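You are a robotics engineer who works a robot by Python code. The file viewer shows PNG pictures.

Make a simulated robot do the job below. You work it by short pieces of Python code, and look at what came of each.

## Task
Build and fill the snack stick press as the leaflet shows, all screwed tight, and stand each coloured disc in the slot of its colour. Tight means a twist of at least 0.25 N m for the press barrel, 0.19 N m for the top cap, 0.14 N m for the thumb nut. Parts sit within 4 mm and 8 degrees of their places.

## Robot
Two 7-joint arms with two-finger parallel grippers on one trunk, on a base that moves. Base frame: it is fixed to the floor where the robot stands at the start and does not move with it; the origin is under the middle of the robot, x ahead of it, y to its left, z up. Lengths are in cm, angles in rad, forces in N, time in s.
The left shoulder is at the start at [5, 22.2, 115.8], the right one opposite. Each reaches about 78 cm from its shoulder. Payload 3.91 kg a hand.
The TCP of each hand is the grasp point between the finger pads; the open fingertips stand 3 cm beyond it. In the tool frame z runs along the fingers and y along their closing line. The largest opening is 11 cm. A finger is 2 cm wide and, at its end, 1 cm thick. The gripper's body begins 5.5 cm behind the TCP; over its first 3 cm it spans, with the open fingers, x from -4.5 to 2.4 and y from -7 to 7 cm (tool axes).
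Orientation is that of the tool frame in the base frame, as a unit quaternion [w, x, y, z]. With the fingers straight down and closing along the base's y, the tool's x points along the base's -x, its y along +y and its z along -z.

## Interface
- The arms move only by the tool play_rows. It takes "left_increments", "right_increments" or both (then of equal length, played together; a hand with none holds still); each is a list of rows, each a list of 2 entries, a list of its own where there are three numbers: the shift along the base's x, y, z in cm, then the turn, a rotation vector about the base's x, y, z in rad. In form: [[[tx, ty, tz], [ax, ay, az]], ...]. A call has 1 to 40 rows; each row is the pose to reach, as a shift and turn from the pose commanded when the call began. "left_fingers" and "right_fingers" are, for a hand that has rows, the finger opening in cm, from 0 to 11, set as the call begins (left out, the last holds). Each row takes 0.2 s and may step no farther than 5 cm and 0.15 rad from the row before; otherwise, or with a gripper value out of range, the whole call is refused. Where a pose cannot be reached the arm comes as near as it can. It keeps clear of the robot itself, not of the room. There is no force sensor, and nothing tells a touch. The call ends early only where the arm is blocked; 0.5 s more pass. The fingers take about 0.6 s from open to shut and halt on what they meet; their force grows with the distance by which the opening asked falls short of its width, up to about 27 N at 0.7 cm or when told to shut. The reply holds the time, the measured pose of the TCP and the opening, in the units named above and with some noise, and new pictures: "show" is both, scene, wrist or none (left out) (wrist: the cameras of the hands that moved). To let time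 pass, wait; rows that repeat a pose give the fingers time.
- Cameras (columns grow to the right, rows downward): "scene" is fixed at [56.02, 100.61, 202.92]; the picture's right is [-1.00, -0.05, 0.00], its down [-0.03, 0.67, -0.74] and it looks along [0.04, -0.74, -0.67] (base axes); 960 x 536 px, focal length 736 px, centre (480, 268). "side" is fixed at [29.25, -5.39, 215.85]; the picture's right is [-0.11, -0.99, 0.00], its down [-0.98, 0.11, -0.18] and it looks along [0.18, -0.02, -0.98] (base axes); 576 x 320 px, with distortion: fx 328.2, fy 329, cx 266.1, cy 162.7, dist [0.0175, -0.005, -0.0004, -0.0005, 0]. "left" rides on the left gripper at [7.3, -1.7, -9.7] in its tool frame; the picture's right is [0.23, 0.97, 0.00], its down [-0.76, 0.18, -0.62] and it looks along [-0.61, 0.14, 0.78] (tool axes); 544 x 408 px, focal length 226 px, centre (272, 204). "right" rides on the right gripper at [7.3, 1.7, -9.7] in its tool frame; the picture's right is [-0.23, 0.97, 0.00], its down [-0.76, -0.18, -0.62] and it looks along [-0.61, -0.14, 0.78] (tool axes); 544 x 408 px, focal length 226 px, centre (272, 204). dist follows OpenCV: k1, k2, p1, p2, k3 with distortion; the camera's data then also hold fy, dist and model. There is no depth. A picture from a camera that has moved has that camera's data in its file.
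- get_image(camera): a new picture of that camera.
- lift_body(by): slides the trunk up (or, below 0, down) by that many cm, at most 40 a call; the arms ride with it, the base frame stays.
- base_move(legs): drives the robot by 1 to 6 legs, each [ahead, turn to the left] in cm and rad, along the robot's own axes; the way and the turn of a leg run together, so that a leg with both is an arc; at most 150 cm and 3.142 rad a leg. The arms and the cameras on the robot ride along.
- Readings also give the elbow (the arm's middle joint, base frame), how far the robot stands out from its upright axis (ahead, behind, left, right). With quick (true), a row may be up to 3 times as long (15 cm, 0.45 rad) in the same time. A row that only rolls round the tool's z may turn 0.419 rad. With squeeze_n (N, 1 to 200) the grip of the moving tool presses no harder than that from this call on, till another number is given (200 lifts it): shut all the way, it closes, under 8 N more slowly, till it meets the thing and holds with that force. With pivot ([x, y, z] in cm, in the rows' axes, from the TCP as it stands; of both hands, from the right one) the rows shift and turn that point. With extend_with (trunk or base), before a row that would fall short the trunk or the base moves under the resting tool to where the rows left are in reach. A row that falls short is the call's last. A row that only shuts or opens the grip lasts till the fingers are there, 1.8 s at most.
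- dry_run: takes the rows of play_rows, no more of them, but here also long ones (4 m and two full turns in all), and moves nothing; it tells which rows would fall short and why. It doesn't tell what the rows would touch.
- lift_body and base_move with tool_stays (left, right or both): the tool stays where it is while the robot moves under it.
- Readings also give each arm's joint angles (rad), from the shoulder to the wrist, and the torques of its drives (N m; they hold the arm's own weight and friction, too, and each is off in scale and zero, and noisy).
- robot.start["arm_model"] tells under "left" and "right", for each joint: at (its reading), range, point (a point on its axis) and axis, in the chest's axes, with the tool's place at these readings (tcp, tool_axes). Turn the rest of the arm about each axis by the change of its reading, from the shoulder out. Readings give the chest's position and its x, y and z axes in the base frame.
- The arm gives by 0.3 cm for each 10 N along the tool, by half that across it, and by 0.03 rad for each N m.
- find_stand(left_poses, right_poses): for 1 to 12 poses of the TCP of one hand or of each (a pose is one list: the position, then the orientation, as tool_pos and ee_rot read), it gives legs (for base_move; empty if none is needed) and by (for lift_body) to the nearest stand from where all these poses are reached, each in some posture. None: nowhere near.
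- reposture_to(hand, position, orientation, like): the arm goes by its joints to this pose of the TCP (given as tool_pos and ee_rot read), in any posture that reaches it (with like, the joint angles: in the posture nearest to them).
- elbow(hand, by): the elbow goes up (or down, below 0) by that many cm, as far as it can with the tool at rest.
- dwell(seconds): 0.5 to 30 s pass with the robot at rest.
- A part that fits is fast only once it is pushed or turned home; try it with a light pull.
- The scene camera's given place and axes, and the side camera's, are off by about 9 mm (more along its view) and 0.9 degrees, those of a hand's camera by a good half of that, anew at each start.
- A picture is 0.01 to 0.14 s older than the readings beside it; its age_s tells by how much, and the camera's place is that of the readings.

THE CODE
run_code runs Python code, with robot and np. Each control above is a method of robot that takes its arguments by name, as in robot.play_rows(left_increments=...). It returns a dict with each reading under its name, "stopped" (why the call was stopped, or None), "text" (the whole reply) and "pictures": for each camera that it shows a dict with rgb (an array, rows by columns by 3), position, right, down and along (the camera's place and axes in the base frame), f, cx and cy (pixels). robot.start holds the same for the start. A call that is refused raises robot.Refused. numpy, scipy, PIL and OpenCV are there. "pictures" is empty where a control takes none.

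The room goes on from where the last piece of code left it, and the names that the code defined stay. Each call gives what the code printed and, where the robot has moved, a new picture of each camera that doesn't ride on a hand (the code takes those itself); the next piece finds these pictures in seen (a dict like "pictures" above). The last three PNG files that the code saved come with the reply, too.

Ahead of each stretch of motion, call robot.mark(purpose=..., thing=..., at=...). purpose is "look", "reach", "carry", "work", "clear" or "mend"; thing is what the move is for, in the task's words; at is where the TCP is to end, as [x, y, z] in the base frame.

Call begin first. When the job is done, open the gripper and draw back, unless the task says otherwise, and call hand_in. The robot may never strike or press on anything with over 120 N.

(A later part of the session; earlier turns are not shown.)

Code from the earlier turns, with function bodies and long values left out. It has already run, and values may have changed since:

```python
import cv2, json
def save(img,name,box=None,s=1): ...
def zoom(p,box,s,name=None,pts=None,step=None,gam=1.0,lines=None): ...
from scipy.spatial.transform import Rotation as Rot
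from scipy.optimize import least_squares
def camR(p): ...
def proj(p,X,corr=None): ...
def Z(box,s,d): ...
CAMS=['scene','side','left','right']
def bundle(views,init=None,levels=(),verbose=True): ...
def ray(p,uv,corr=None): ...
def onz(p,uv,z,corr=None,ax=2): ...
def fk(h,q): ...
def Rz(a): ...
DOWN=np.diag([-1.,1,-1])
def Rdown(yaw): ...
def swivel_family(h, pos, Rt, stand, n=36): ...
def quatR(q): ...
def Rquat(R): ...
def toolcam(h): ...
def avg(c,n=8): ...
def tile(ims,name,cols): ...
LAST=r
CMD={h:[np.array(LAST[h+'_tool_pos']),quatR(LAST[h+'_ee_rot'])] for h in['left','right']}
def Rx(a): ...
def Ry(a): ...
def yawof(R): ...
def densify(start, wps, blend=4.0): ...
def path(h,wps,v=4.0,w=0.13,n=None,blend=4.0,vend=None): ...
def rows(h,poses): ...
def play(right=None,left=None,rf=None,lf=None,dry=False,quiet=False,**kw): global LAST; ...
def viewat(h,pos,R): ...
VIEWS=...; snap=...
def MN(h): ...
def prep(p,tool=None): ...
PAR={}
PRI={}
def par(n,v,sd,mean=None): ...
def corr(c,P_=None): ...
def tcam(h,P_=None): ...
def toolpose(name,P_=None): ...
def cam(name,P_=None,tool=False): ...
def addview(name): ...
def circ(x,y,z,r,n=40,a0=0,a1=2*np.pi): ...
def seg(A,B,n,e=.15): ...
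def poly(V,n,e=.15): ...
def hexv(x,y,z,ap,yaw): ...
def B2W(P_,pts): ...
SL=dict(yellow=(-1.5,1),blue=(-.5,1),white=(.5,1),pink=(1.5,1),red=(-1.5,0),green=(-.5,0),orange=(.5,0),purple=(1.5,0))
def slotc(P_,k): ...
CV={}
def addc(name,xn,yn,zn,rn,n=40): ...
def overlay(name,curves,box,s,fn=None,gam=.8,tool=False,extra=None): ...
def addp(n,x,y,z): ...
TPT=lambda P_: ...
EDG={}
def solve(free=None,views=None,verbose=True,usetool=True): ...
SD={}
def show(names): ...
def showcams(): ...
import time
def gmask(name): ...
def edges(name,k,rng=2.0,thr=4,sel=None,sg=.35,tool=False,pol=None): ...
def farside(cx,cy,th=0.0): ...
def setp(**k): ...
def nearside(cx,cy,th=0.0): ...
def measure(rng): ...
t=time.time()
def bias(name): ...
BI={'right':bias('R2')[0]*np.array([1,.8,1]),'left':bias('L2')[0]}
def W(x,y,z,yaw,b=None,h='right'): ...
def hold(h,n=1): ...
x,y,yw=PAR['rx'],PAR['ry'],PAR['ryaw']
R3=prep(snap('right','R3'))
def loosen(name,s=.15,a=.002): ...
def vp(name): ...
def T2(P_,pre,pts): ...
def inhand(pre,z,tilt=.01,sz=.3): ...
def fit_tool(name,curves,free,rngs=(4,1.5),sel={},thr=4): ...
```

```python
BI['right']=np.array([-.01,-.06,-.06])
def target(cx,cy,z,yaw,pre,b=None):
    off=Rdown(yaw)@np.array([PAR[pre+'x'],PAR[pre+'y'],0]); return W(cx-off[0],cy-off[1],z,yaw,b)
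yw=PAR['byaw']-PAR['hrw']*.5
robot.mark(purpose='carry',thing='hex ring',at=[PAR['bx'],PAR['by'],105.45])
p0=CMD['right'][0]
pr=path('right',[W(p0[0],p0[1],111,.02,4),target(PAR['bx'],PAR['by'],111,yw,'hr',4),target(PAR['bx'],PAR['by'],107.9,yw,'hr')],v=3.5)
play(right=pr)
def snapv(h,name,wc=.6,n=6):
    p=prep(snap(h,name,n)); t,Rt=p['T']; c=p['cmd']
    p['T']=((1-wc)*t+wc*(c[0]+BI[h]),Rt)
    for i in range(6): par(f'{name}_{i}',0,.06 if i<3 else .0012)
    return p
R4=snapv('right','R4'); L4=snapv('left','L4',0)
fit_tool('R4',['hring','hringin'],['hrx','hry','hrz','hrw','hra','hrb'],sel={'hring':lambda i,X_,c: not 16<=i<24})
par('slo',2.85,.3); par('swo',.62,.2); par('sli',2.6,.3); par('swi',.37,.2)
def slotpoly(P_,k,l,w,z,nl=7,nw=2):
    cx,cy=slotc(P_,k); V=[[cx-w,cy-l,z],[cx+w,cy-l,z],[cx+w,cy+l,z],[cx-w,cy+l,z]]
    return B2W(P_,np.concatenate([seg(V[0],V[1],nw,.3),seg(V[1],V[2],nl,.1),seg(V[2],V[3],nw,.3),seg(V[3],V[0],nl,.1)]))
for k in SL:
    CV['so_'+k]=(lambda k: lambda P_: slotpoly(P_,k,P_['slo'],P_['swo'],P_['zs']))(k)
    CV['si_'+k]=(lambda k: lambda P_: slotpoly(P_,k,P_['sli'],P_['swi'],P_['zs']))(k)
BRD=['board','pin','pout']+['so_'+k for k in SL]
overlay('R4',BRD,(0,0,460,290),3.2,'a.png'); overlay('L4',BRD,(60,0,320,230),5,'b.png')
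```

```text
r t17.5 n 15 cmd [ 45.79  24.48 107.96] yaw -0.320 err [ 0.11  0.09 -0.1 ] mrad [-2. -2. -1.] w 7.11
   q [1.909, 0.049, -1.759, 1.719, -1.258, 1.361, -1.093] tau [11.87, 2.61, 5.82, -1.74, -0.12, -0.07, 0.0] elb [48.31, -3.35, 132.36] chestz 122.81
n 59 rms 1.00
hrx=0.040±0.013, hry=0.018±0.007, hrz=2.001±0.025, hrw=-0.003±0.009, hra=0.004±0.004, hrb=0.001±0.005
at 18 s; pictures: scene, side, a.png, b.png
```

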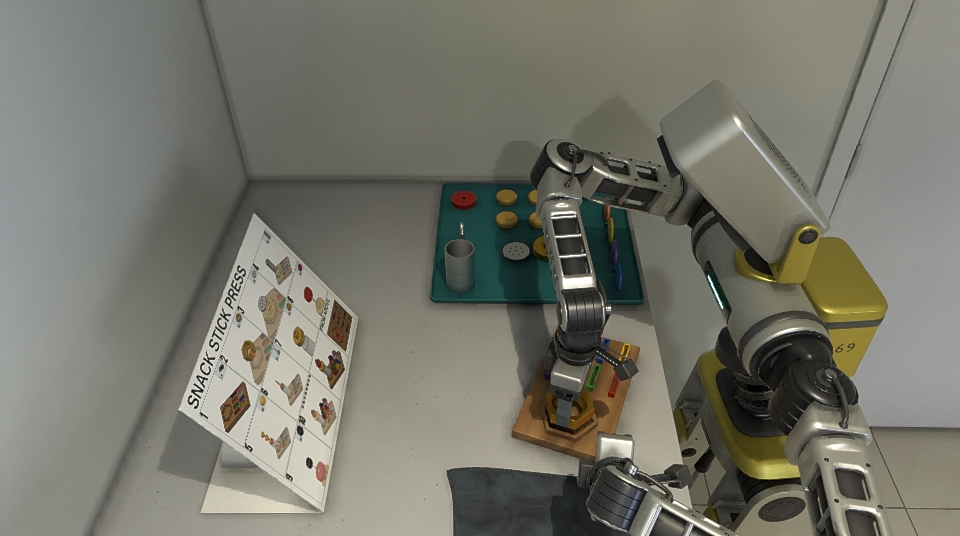

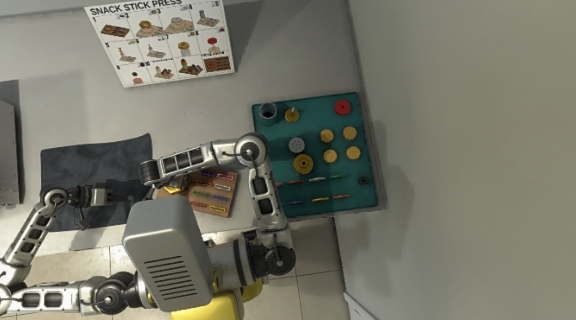

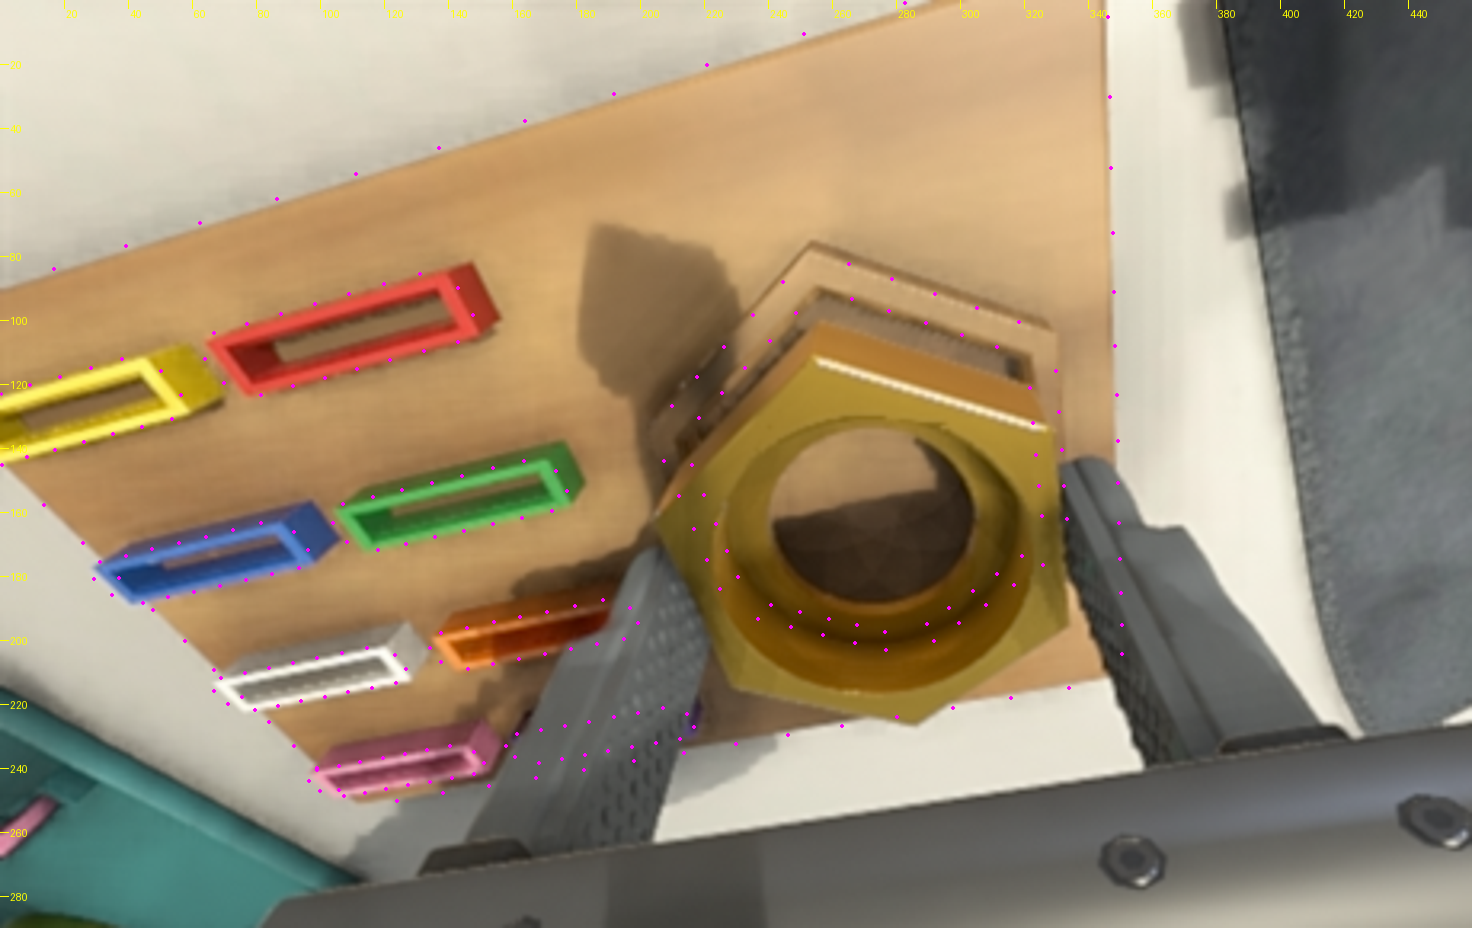

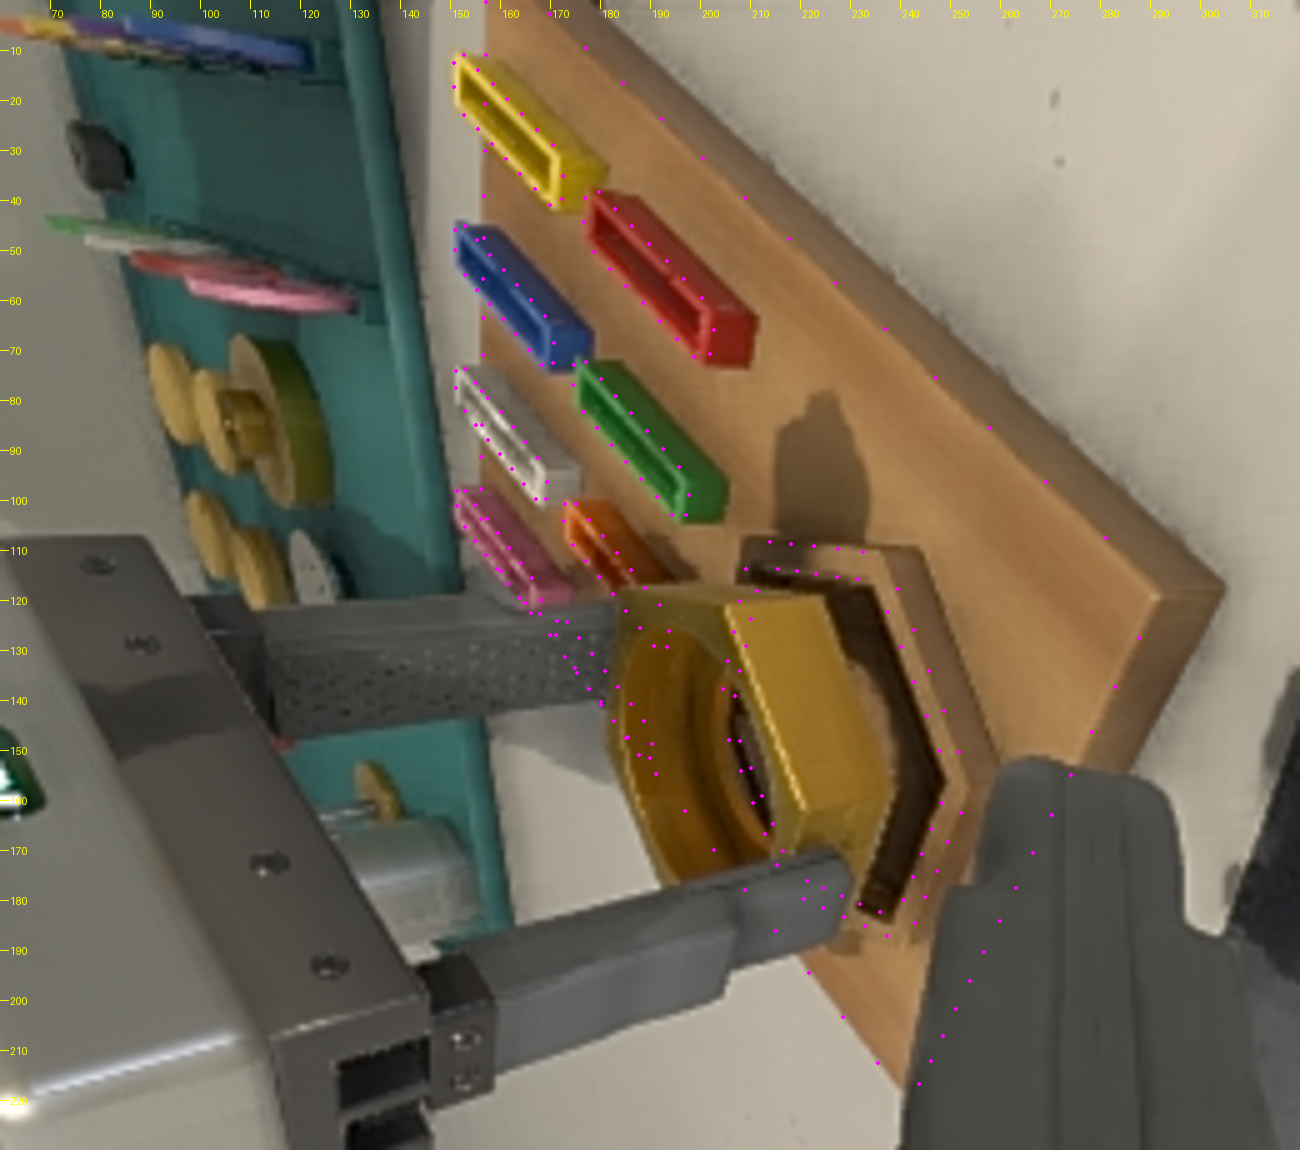

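```python
def inworld(view,k): 
    def f(P_):
        t,Rt=toolpose(view,P_); return CV[k](P_)@Rt.T+t
    return f
CV['hring4']=inworld('R4','hring'); CV['hringin4']=inworld('R4','hringin')
CV['hringb']=lambda P_: T2(P_,'hr',poly(hexv(0,0,-P_['rh'],P_['rap'],P_['hrw']),8)); par('rh',2.05,.1); CV['hringb4']=inworld('R4','hringb')
par('hrz',2.1,.07); par('hra',0,.004); par('hrb',0,.004); par('hrx',0,.2)
setp(slo=2.75,swo=.6,sli=2.5,swi=.35)
par('R4_2',.15,.08,0)
def notin(poly_):
    return lambda i,Xp,c: cv2.pointPolygonTest(np.float32(poly_),tuple(map(float,proj(c,Xp))),False)<0
ringR=[(198,160),(253,96),(327,118),(338,200),(286,230),(225,218)]
ringL=[(60,100),(180,112),(228,114),(242,157),(232,185),(150,235),(60,235)]
def AND(*f): return lambda i,Xp,c: all(g(i,Xp,c) for g in f)
def m4(rng):
    edges('R4','board',rng=rng+1,thr=8,sel=AND(notin(ringR),lambda i,X_,c: i>=14))
    edges('R4','pin',rng=rng,thr=5,sel=lambda i,X_,c: 10<=i<20 and notin(ringR)(i,X_,c))
    edges('R4','pout',rng=rng,thr=4,sel=lambda i,X_,c: 10<=i<20)
    for k in ['red','yellow','green','blue','white']:
        edges('R4','so_'+k,rng=rng,thr=6); edges('R4','si_'+k,rng=min(rng,1.5),thr=6)
    edges('R4','hring4',rng=rng,sel=lambda i,X_,c: not 16<=i<32); edges('R4','hringin4',rng=rng); edges('R4','hringb4',rng=rng,sel=lambda i,X_,c: 16<=i<32)
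    edges('L4','hringb4',rng=rng,sel=lambda i,X_,c: 16<=i<24,thr=6); edges('L4','hring4',rng=rng,sel=lambda i,X_,c: 24<=i<32,thr=6); edges('L4','hringin4',rng=rng,sel=lambda i,X_,c: 16<i<27,thr=6)
    edges('L4','board',rng=rng,thr=6,sg=.5,sel=notin(ringL))
    edges('L4','pin',rng=rng,thr=10,sel=lambda i,X_,c: 5<=i<20)
    for v in['L0','L2','L4']:
        for k in(SL if v!='L4' else['red','yellow','green','blue','white']): edges(v,'so_'+k,rng=1.25,thr=8,sel=lambda i,X_,c: 2<=i<9,sg=.5)
BP=['bx','by','byaw','zb','bw','by0','by1','zp','pin','pout','sx0','sdx','sy0','sdy','zs','slo','swo','sli','swi']
HP=['hrx','hry','hrz','hrw','hra','hrb','rh']
t=time.time()
m4(2.5); solve(free=vp('R4')+vp('L4')+HP+['slo','swo','sli','swi'],views=['R4','L4'],verbose=False); m4(1.5); solve(verbose=False); m4(1.25); solve(free=vp('R4')+vp('L4')+HP,views=['R4','L4'])
print(time.time()-t); showcams(); show(BP+HP+['rap','rin']); print(bias('R2'),bias('R3'),bias('R4'))
t4,R4t=toolpose('R4'); print('ring centre',t4+R4t@np.array([PAR['hrx'],PAR['hry'],PAR['hrz']]),'yaw',yawof(R4t)+PAR['hrw'])
overlay('R4',list(EDG['R4']),(0,0,460,290),3.2,'a.png'); overlay('L4',list(EDG['L4']),(130,60,300,200),8,'b.png')
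```

```text
R4/board:1.2 R4/pin:2.5 R4/pout:1.9 R4/so_red:0.7 R4/si_red:0.7 R4/so_yellow:0.7 R4/si_yellow:1.5 R4/so_green:0.5 R4/si_green:0.9 R4/so_blue:0.7 R4/si_blue:0.6 R4/so_white:0.8 R4/si_white:0.7 R4/hring4:0.8 R4/hringin4:1.7 R4/hringb4:1.1 L4/hringb4:0.8 L4/hring4:1.7 L4/hringin4:1.3 L4/board:0.8 L4/pin:0.9 L4/so_red:1.6 L4/so_yellow:1.4 L4/so_green:1.3 L4/so_blue:0.8 L4/so_white:1.2
40.85940480232239
scene [ 0.04 -0.05 -0.24] [ 0.35 -0.43  0.38] sd [0.15 0.13 0.15]
side [ 0.34  0.65 -0.68] [ 0.14 -0.28 -0.42] sd [0.29 0.37 0.13]
left [ 0.01 -0.04  1.52] [-0.31 -0.55 -0.14] sd [0.01 0.02 0.05]
right [0.01 0.12 0.2 ] [ 0.22 -0.13 -0.02] sd [0.01 0.02 0.05]
bx=45.855±0.034, by=24.462±0.026, byaw=-0.323±0.001, zb=101.294±0.040, bw=7.989±0.010, by0=-20.112±0.023, by1=5.732±0.013, zp=102.318±0.041, pin=3.741±0.009, pout=4.333±0.009, sx0=-0.001±0.010, sdx=3.798±0.006, sy0=-9.472±0.017, sdy=-6.799±0.015, zs=102.480±0.042, slo=2.710±0.009, swo=0.579±0.003, sli=2.373±0.009, swi=0.372±0.003, hrx=-0.085±0.008, hry=0.024±0.006, hrz=2.142±0.012, hrw=0.003±0.005, hra=0.009±0.003, hrb=-0.009±0.003, rh=2.149±0.021, rap=3.616±0.006, rin=3.007±0.005
(array([ 0.04, -0.1 , -0.06]), array([-0.,  0.,  0.])) (array([-0.06, -0.03, -0.02]), array([-0.,  0., -0.])) (array([-0.01,  0.02,  0.01]), array([-0., -0., -0.]))
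ring centre [ 45.87  24.49 105.83] yaw -0.32021985612723675
at 18 s; pictures: a.png, b.png
```

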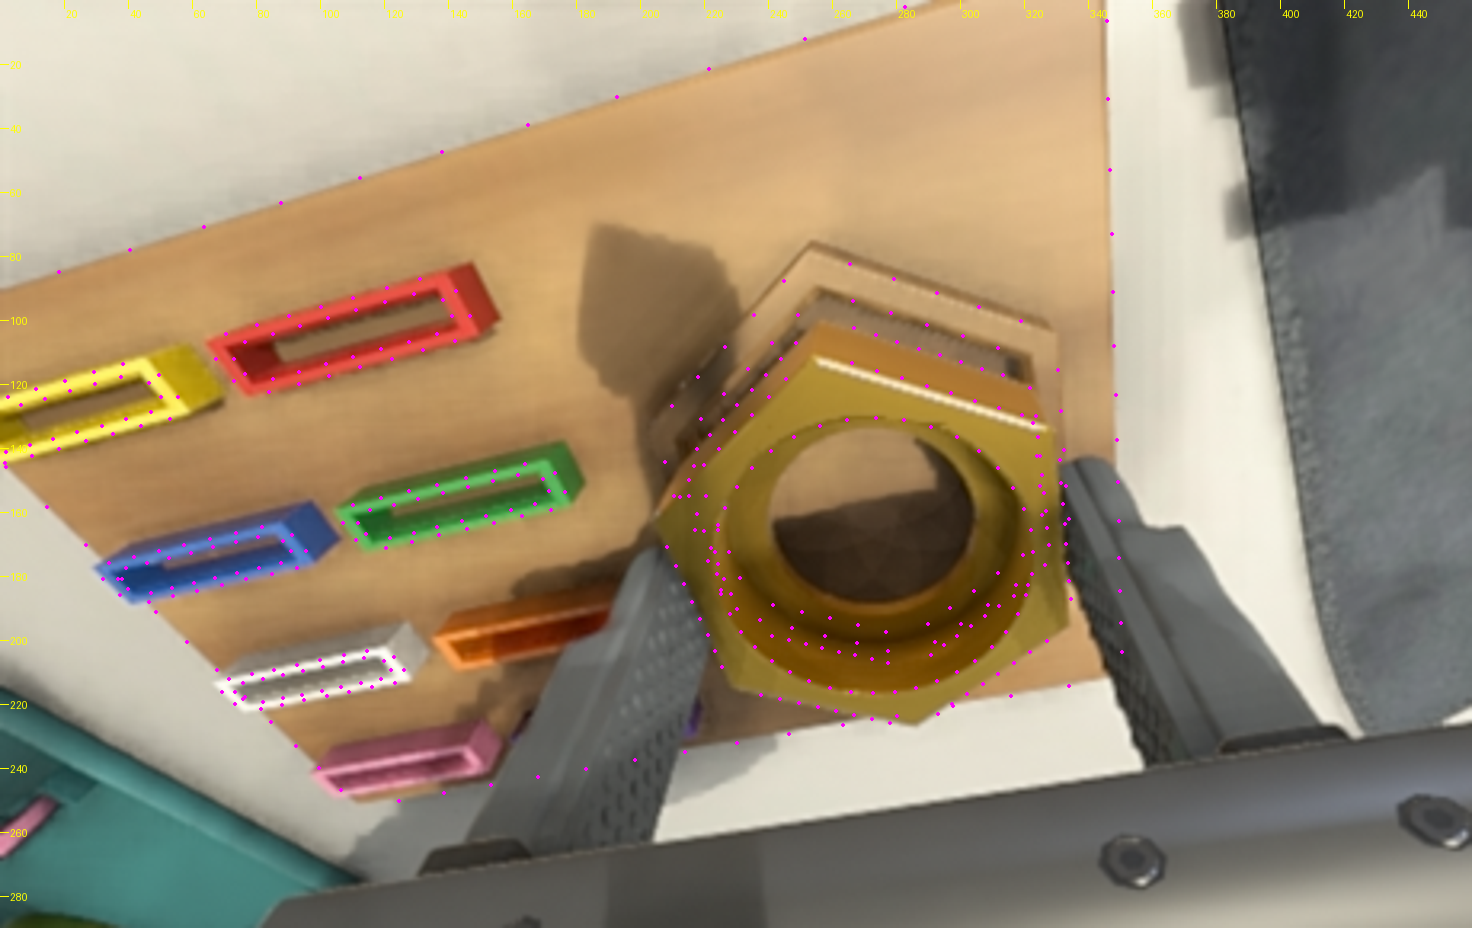

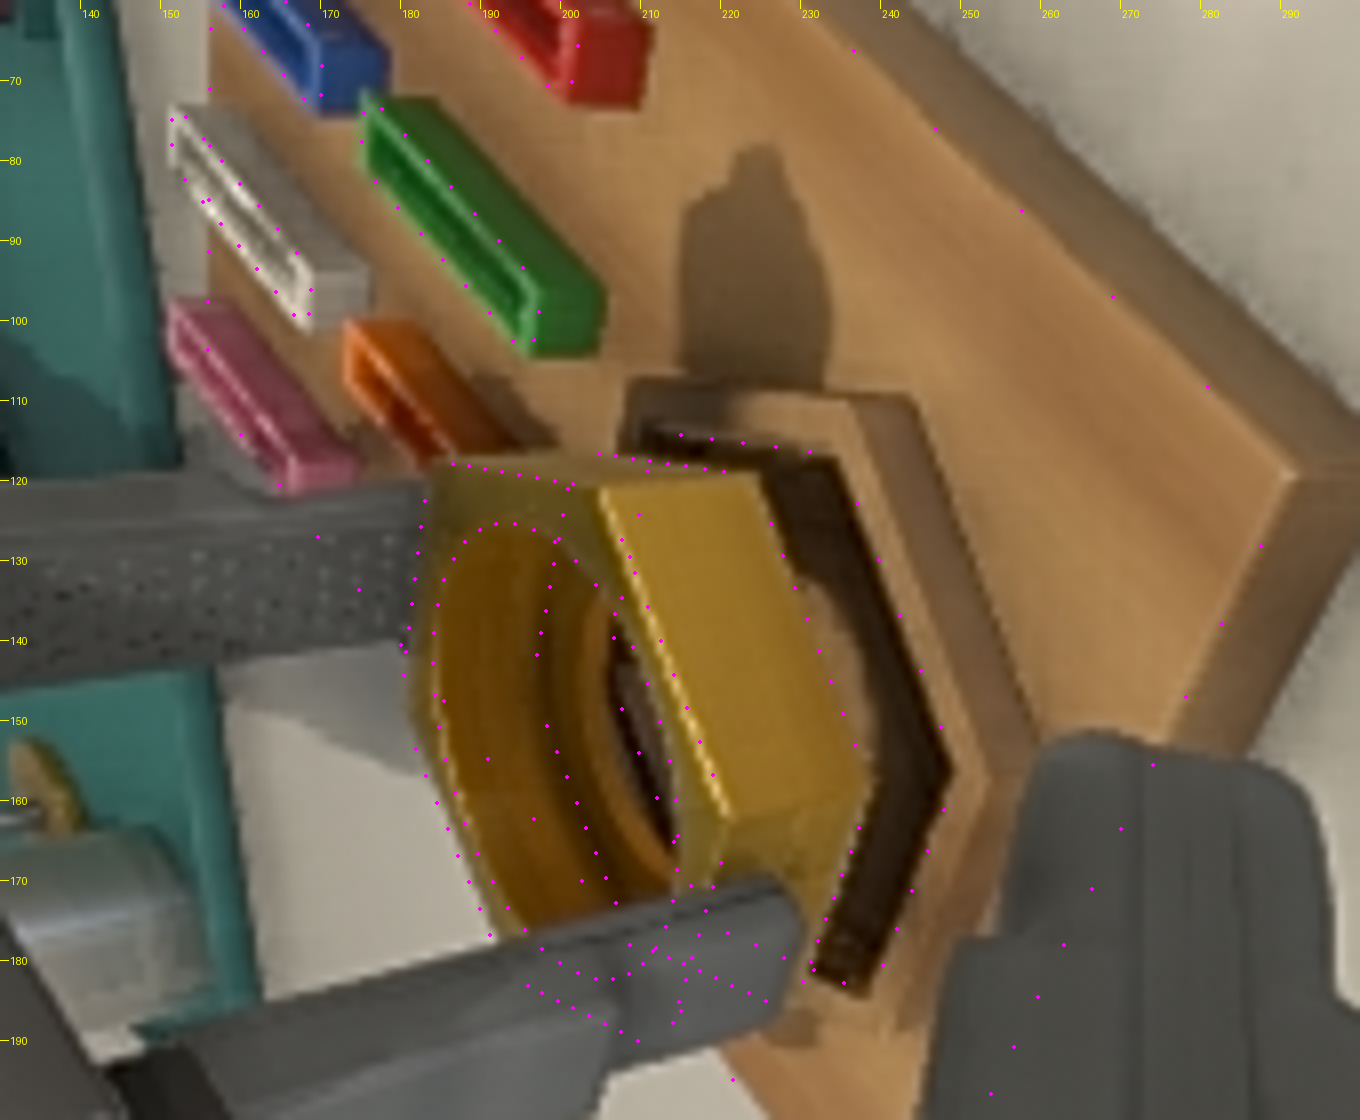

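```python
BI['right']=np.array([-.01,0,-.01])
p0,R0c=CMD['right']; p0=p0.copy(); Rg=Rdown(-.322)
pr=path('right',[(p0+[-.01,-.02,-1.3],Rg),(p0+[-.01,-.02,-2.6],Rg)],v=.8,blend=0)
play(right=pr)
R5=snapv('right','R5',0); L5=snapv('left','L5',0)
CV['ringB']=lambda P_: poly(hexv(P_['rBx'],P_['rBy'],P_['rBz'],P_['rap'],P_['rByaw']),8)
CV['ringBin']=lambda P_: circ(P_['rBx'],P_['rBy'],P_['rBz'],P_['rin'])
par('rBx',PAR['bx'],.2); par('rBy',PAR['by'],.2); par('rBz',PAR['zb']+2.13,.2); par('rByaw',PAR['byaw'],.03)
overlay('R5',['ringB','ringBin','board'],(100,30,420,260),4,'a.png'); overlay('L5',['ringB','ringBin'],(130,60,300,200),8,'b.png')
```

```text
r t18.8 n 6 cmd [ 45.78  24.46 105.36] yaw -0.322 err [ 0.09 -0.01  0.31] mrad [0. 0. 1.] w 7.14
   q [1.869, 0.044, -1.796, 1.726, -1.3, 1.325, -1.082] tau [9.76, 0.51, 4.1, -1.09, -0.15, -0.08, 0.0] elb [48.6, -3.86, 131.37] chestz 122.82
at 19 s; pictures: scene, side, a.png, b.png
```

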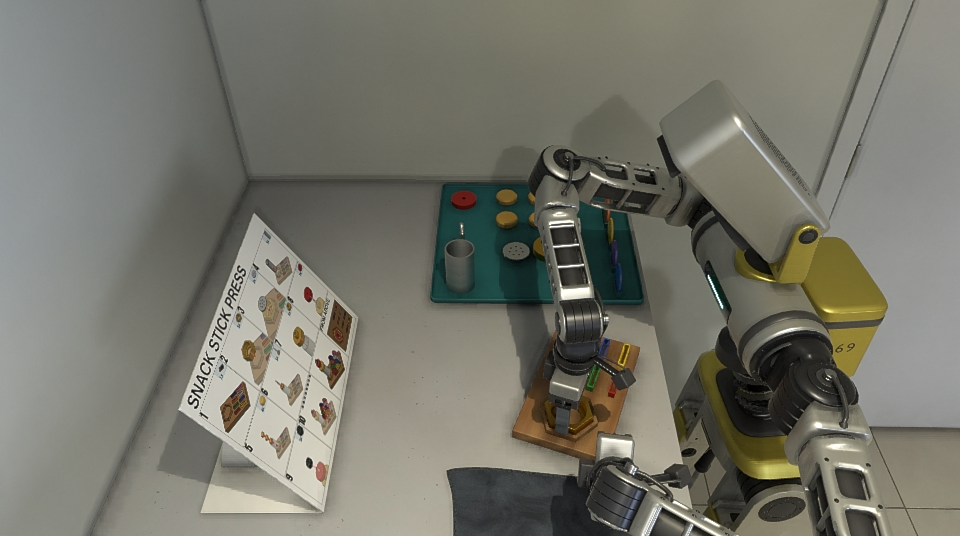

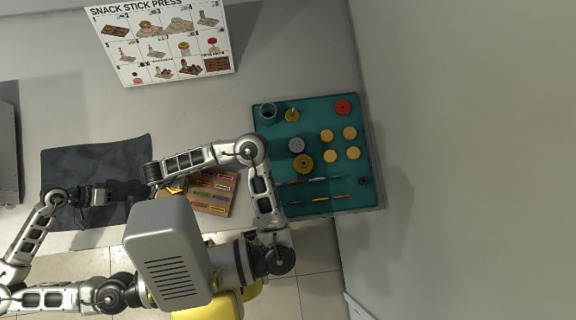

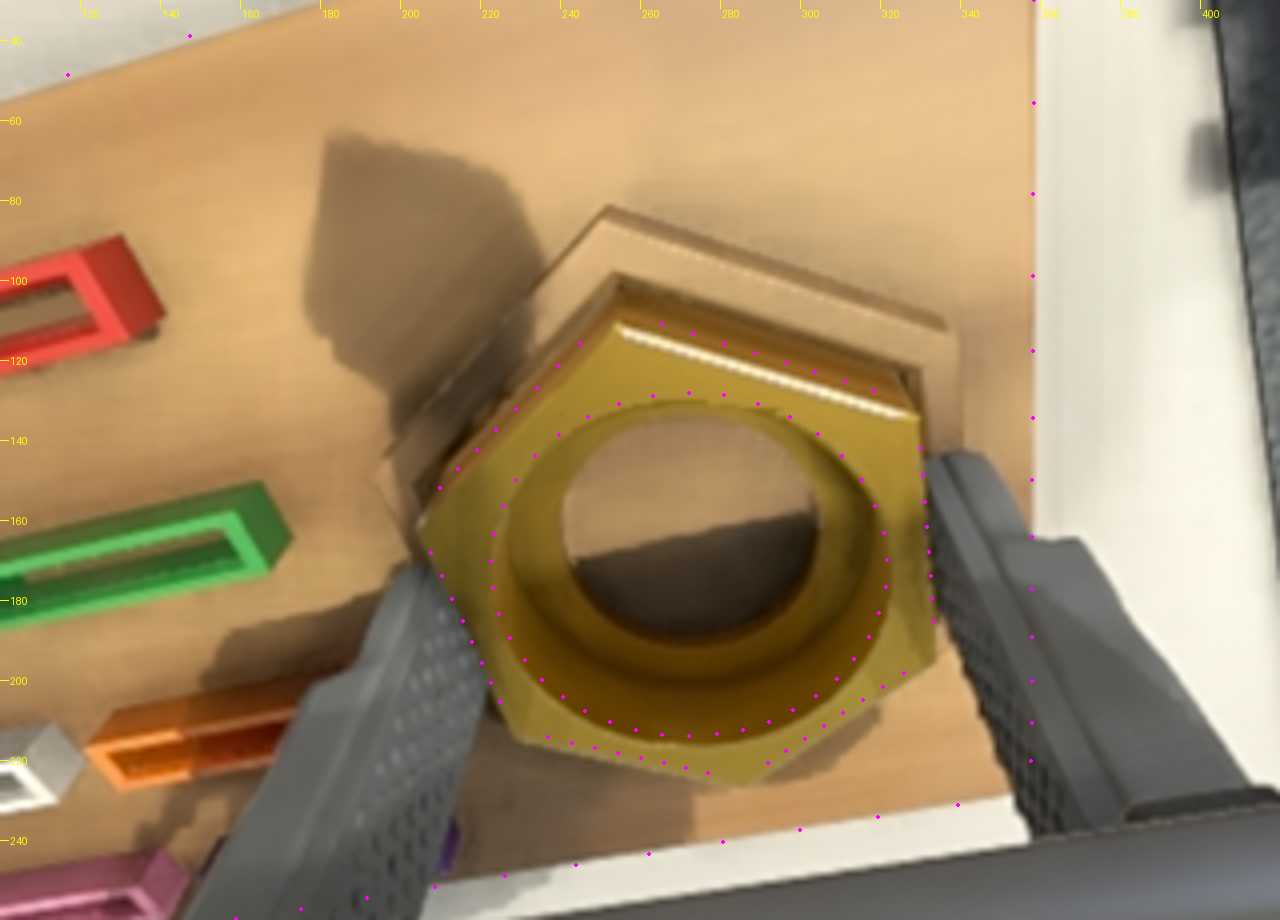

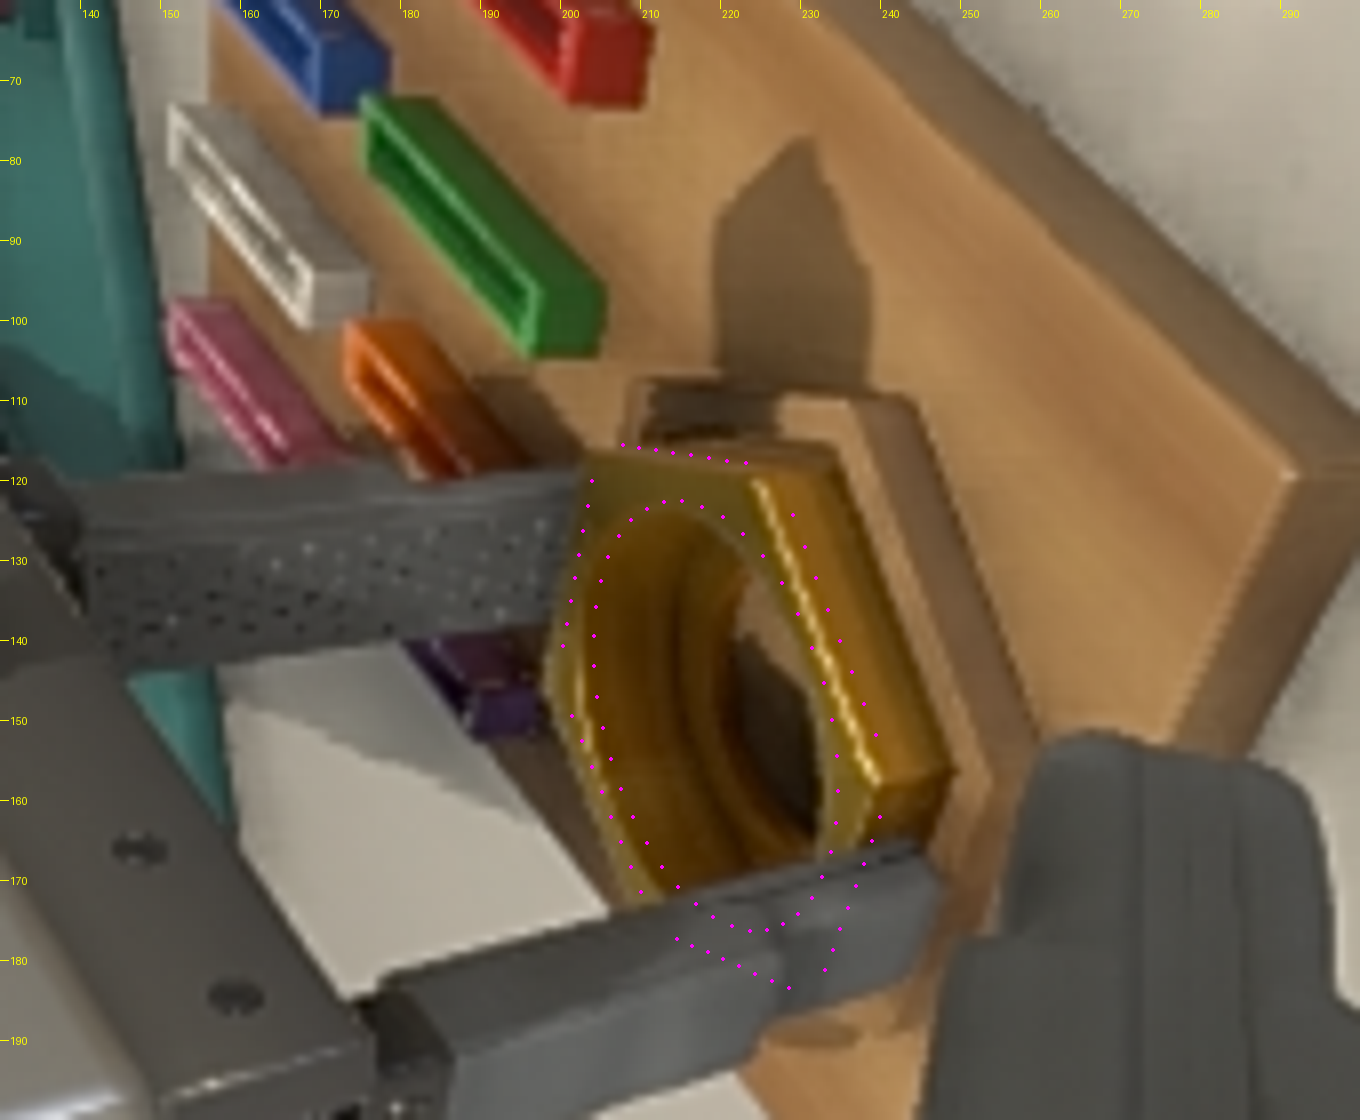

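```python
for rng in(2.5,1.25):
    edges('L5','ringB',rng=rng,sel=lambda i,X_,c: 32<=i<44 or 16<=i<24,thr=5); edges('L5','ringBin',rng=rng,sel=lambda i,X_,c: 15<i<32,thr=5)
    edges('L5','board',rng=1.5,thr=6,sg=.5,sel=notin(ringL)); edges('L5','pout',rng=1.5,sel=lambda i,X_,c: 10<=i<15)
    edges('R5','ringB',rng=rng,sel=lambda i,X_,c: not 16<=i<32); edges('R5','ringBin',rng=rng)
    for k in ['red','green']: edges('R5','so_'+k,rng=rng,thr=6); edges('R5','si_'+k,rng=1.25,thr=6)
    edges('R5','board',rng=rng,thr=8,sel=AND(notin(ringR),lambda i,X_,c: 14<=i<42))
    solve(free=vp('R5')+vp('L5')+['rBx','rBy','rBz','rByaw'],views=['R5','L5'])
show(['rBx','rBy','rBz','rByaw']); print(bias('R5'))
robot.mark(purpose='clear',thing='hex ring',at=[45.8,24.4,110])
play(right=hold('right'),rf=8.2,quiet=True)
robot.mark(purpose='reach',thing='die plate',at=[PAR['diex'],PAR['diey'],103.4])
p0=CMD['right'][0]
play(right=path('right',[W(p0[0],p0[1],112,-.32,4),W(PAR['diex'],PAR['diey'],112,0,4),W(PAR['diex'],PAR['diey'],107,0)],v=4),rf=7.6)
R6=snapv('right','R6'); L6=snapv('left','L6',0)
overlay('R6',['die','cap'],(150,30,400,260),5.5,'a.png',gam=.7); overlay('L6',[],(170,90,290,200),10,'b.png')
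```

```text
R5/ringB:1.2 R5/ringBin:1.0 R5/so_red:4.5 R5/si_red:0.5 R5/so_green:4.4 R5/si_green:0.7 R5/board:0.4 L5/ringB:4.5 L5/ringBin:4.1 L5/board:0.8 L5/pout:1.6
R5/ringB:0.9 R5/ringBin:0.9 R5/so_red:0.9 R5/si_red:0.8 R5/so_green:0.8 R5/si_green:0.8 R5/board:0.6 L5/ringB:1.2 L5/ringBin:1.7 L5/board:1.0 L5/pout:1.2
rBx=45.810±0.012, rBy=24.469±0.011, rBz=103.632±0.015, rByaw=-0.308±0.008
(array([ 0.03, -0.  ,  0.3 ]), array([ 0., -0.,  0.]))
r t23.2 n 16 cmd [ 55.21 -19.17 107.01] yaw -0.000 err [-0.    0.02 -0.12] mrad [ 0.  0. -2.] w 7.67
   q [1.852, 1.375, -1.789, 1.92, -1.501, 1.609, -2.475] tau [7.41, -2.95, 5.58, -0.13, -0.14, -0.06, 0.01] elb [31.21, -35.31, 124.99] chestz 123.05
at 23 s; pictures: scene, side, a.png, b.png
```

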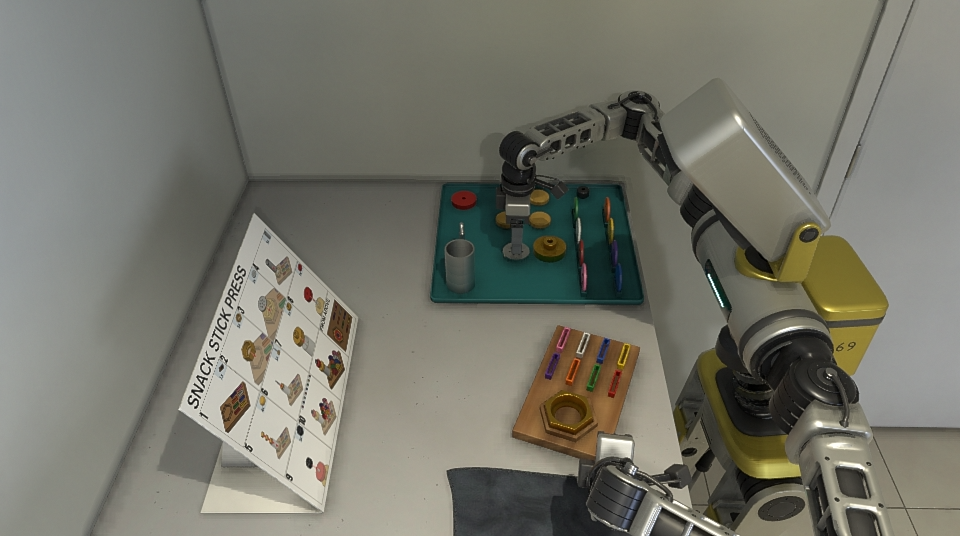

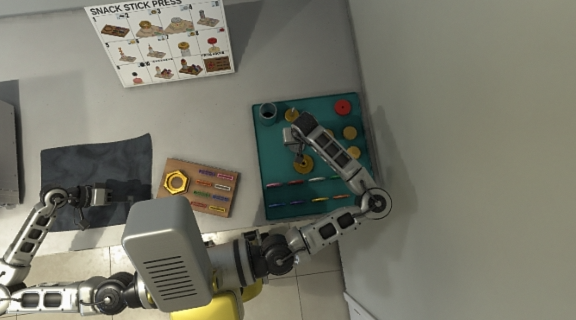

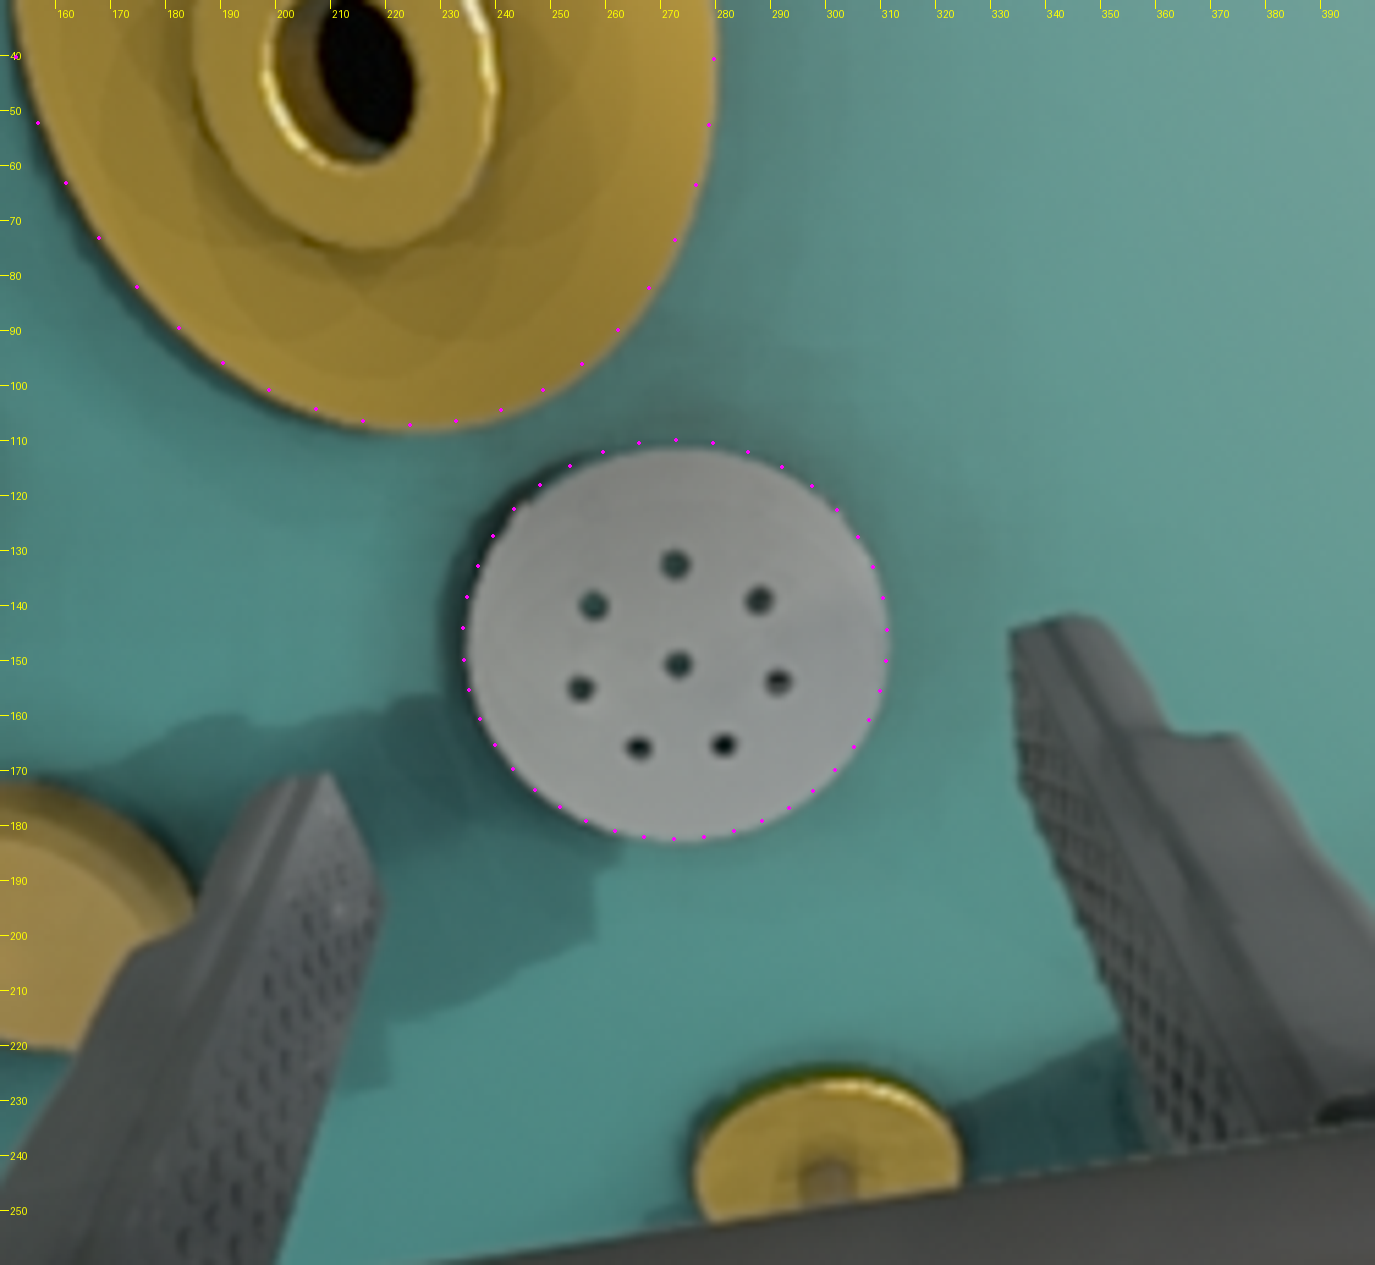

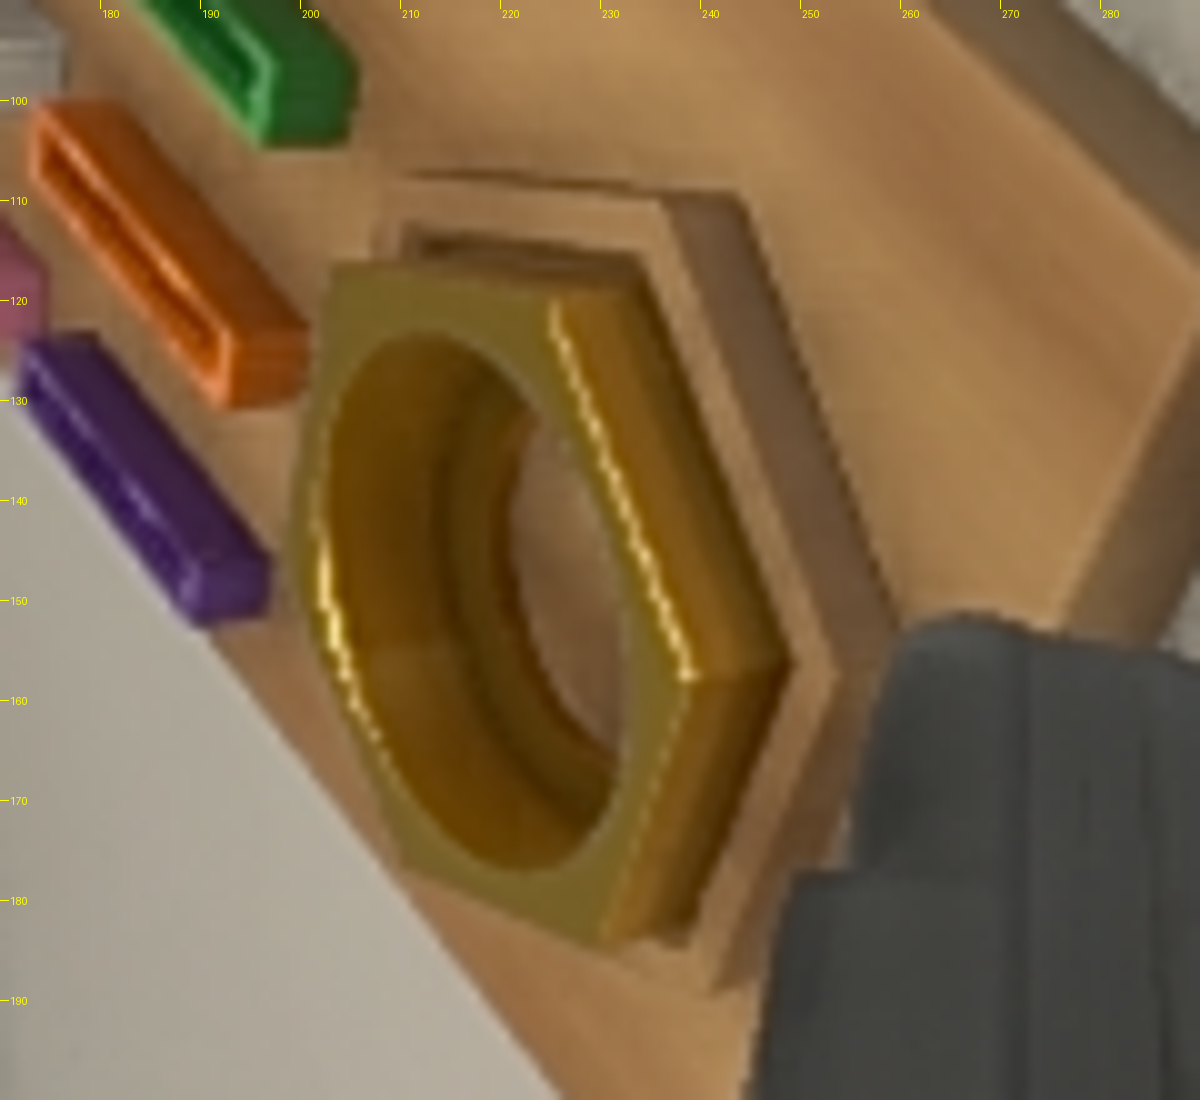

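```python
for rng in(2.5,1.25):
    edges('R6','die',rng=rng); edges('R6','cap',rng=rng,sel=farside('capx','capy',-.3)); edges('R6','boss',rng=rng,sel=farside('capx','capy',0)); edges('R6','pFLb',rng=rng,sel=nearside('pFLx','pFLy',.1),thr=10)
    solve(free=vp('R6'),views=['R6'])
    edges('L6','ringB',rng=rng,sel=lambda i,X_,c: 24<=i<48 or i<8,thr=4); edges('L6','ringBin',rng=rng,thr=5)
    edges('L6','board',rng=1.5,thr=6,sg=.5); edges('L6','pout',rng=1.5,sel=lambda i,X_,c: 5<=i<15)
    for k in SL: edges('L6','so_'+k,rng=1.25,thr=8,sel=lambda i,X_,c: 2<=i<9,sg=.5)
    solve(free=vp('L6'),views=['L6'])
solve(verbose=False); showcams()
show(['diex','diey','diez','dier','capx','capy','capz','capr','bossz','rBx','rBy','rBz','rByaw','rz','zt','zb','zp','z0','rin','rap','bx','by']); print(bias('R2'),bias('R3'),bias('R4'),bias('R6'))
par('dieth',.3,.2); CV['dieb']=lambda P_: circ(P_['diex'],P_['diey'],P_['diez']-P_['dieth'],P_['dier'])
tile([overlay('R3',['die','dieb'],(95,145,200,235),7,gam=.6),overlay('L2',['dieb'],(110,100,140,135),18,gam=.6),overlay('S0',['dieb'],(497,235,535,265),18,gam=.6),overlay('L6',['ringB','ringBin'],(190,105,260,195),7)],'a.png',2)
```

```text
R6/die:0.7 R6/cap:0.4 R6/boss:3.6 R6/pFLb:0.8
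L6/ringB:3.2 L6/ringBin:2.5 L6/board:1.2 L6/pout:1.8 L6/so_yellow:1.9 L6/so_blue:0.3 L6/so_pink:1.1 L6/so_red:1.2 L6/so_green:0.5 L6/so_orange:1.3 L6/so_purple:0.8
R6/die:0.7 R6/cap:0.3 R6/boss:0.6 R6/pFLb:0.8
L6/ringB:1.0 L6/ringBin:1.2 L6/board:0.9 L6/pout:1.8 L6/so_yellow:1.8 L6/so_blue:0.5 L6/so_pink:1.1 L6/so_red:1.4 L6/so_green:0.8 L6/so_orange:1.5 L6/so_purple:0.6 L6/so_white:1.8
scene [ 0.04 -0.09 -0.25] [ 0.33 -0.44  0.38] sd [0.15 0.13 0.14]
side [ 0.34  0.6  -0.7 ] [ 0.13 -0.29 -0.42] sd [0.29 0.37 0.12]
left [ 0.01 -0.05  1.53] [-0.33 -0.53 -0.12] sd [0.01 0.02 0.04]
right [0.01 0.11 0.21] [ 0.22 -0.14 -0.02] sd [0.01 0.02 0.05]
diex=55.229±0.039, diey=-19.163±0.030, diez=100.845±0.043, dier=2.868±0.005, capx=48.048±0.038, capy=-20.680±0.030, capz=101.168±0.043, capr=3.509±0.005, bossz=102.427±0.046, rBx=45.846±0.032, rBy=24.486±0.025, rBz=103.598±0.037, rByaw=-0.311±0.006, rz=101.650±0.041, zt=99.520±0.042, zb=101.300±0.036, zp=102.349±0.037, z0=99.471±0.075, rin=3.008±0.004, rap=3.619±0.005, bx=45.875±0.031, by=24.476±0.023
(array([ 0.07, -0.1 , -0.08]), array([0., 0., 0.])) (array([-0.03, -0.04, -0.03]), array([-0.,  0., -0.])) (array([ 0.01,  0.04, -0.  ]), array([-0., -0., -0.])) (array([-0.09, -0.01,  0.05]), array([-0.,  0., -0.]))
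at 23 s; pictures: a.png
```

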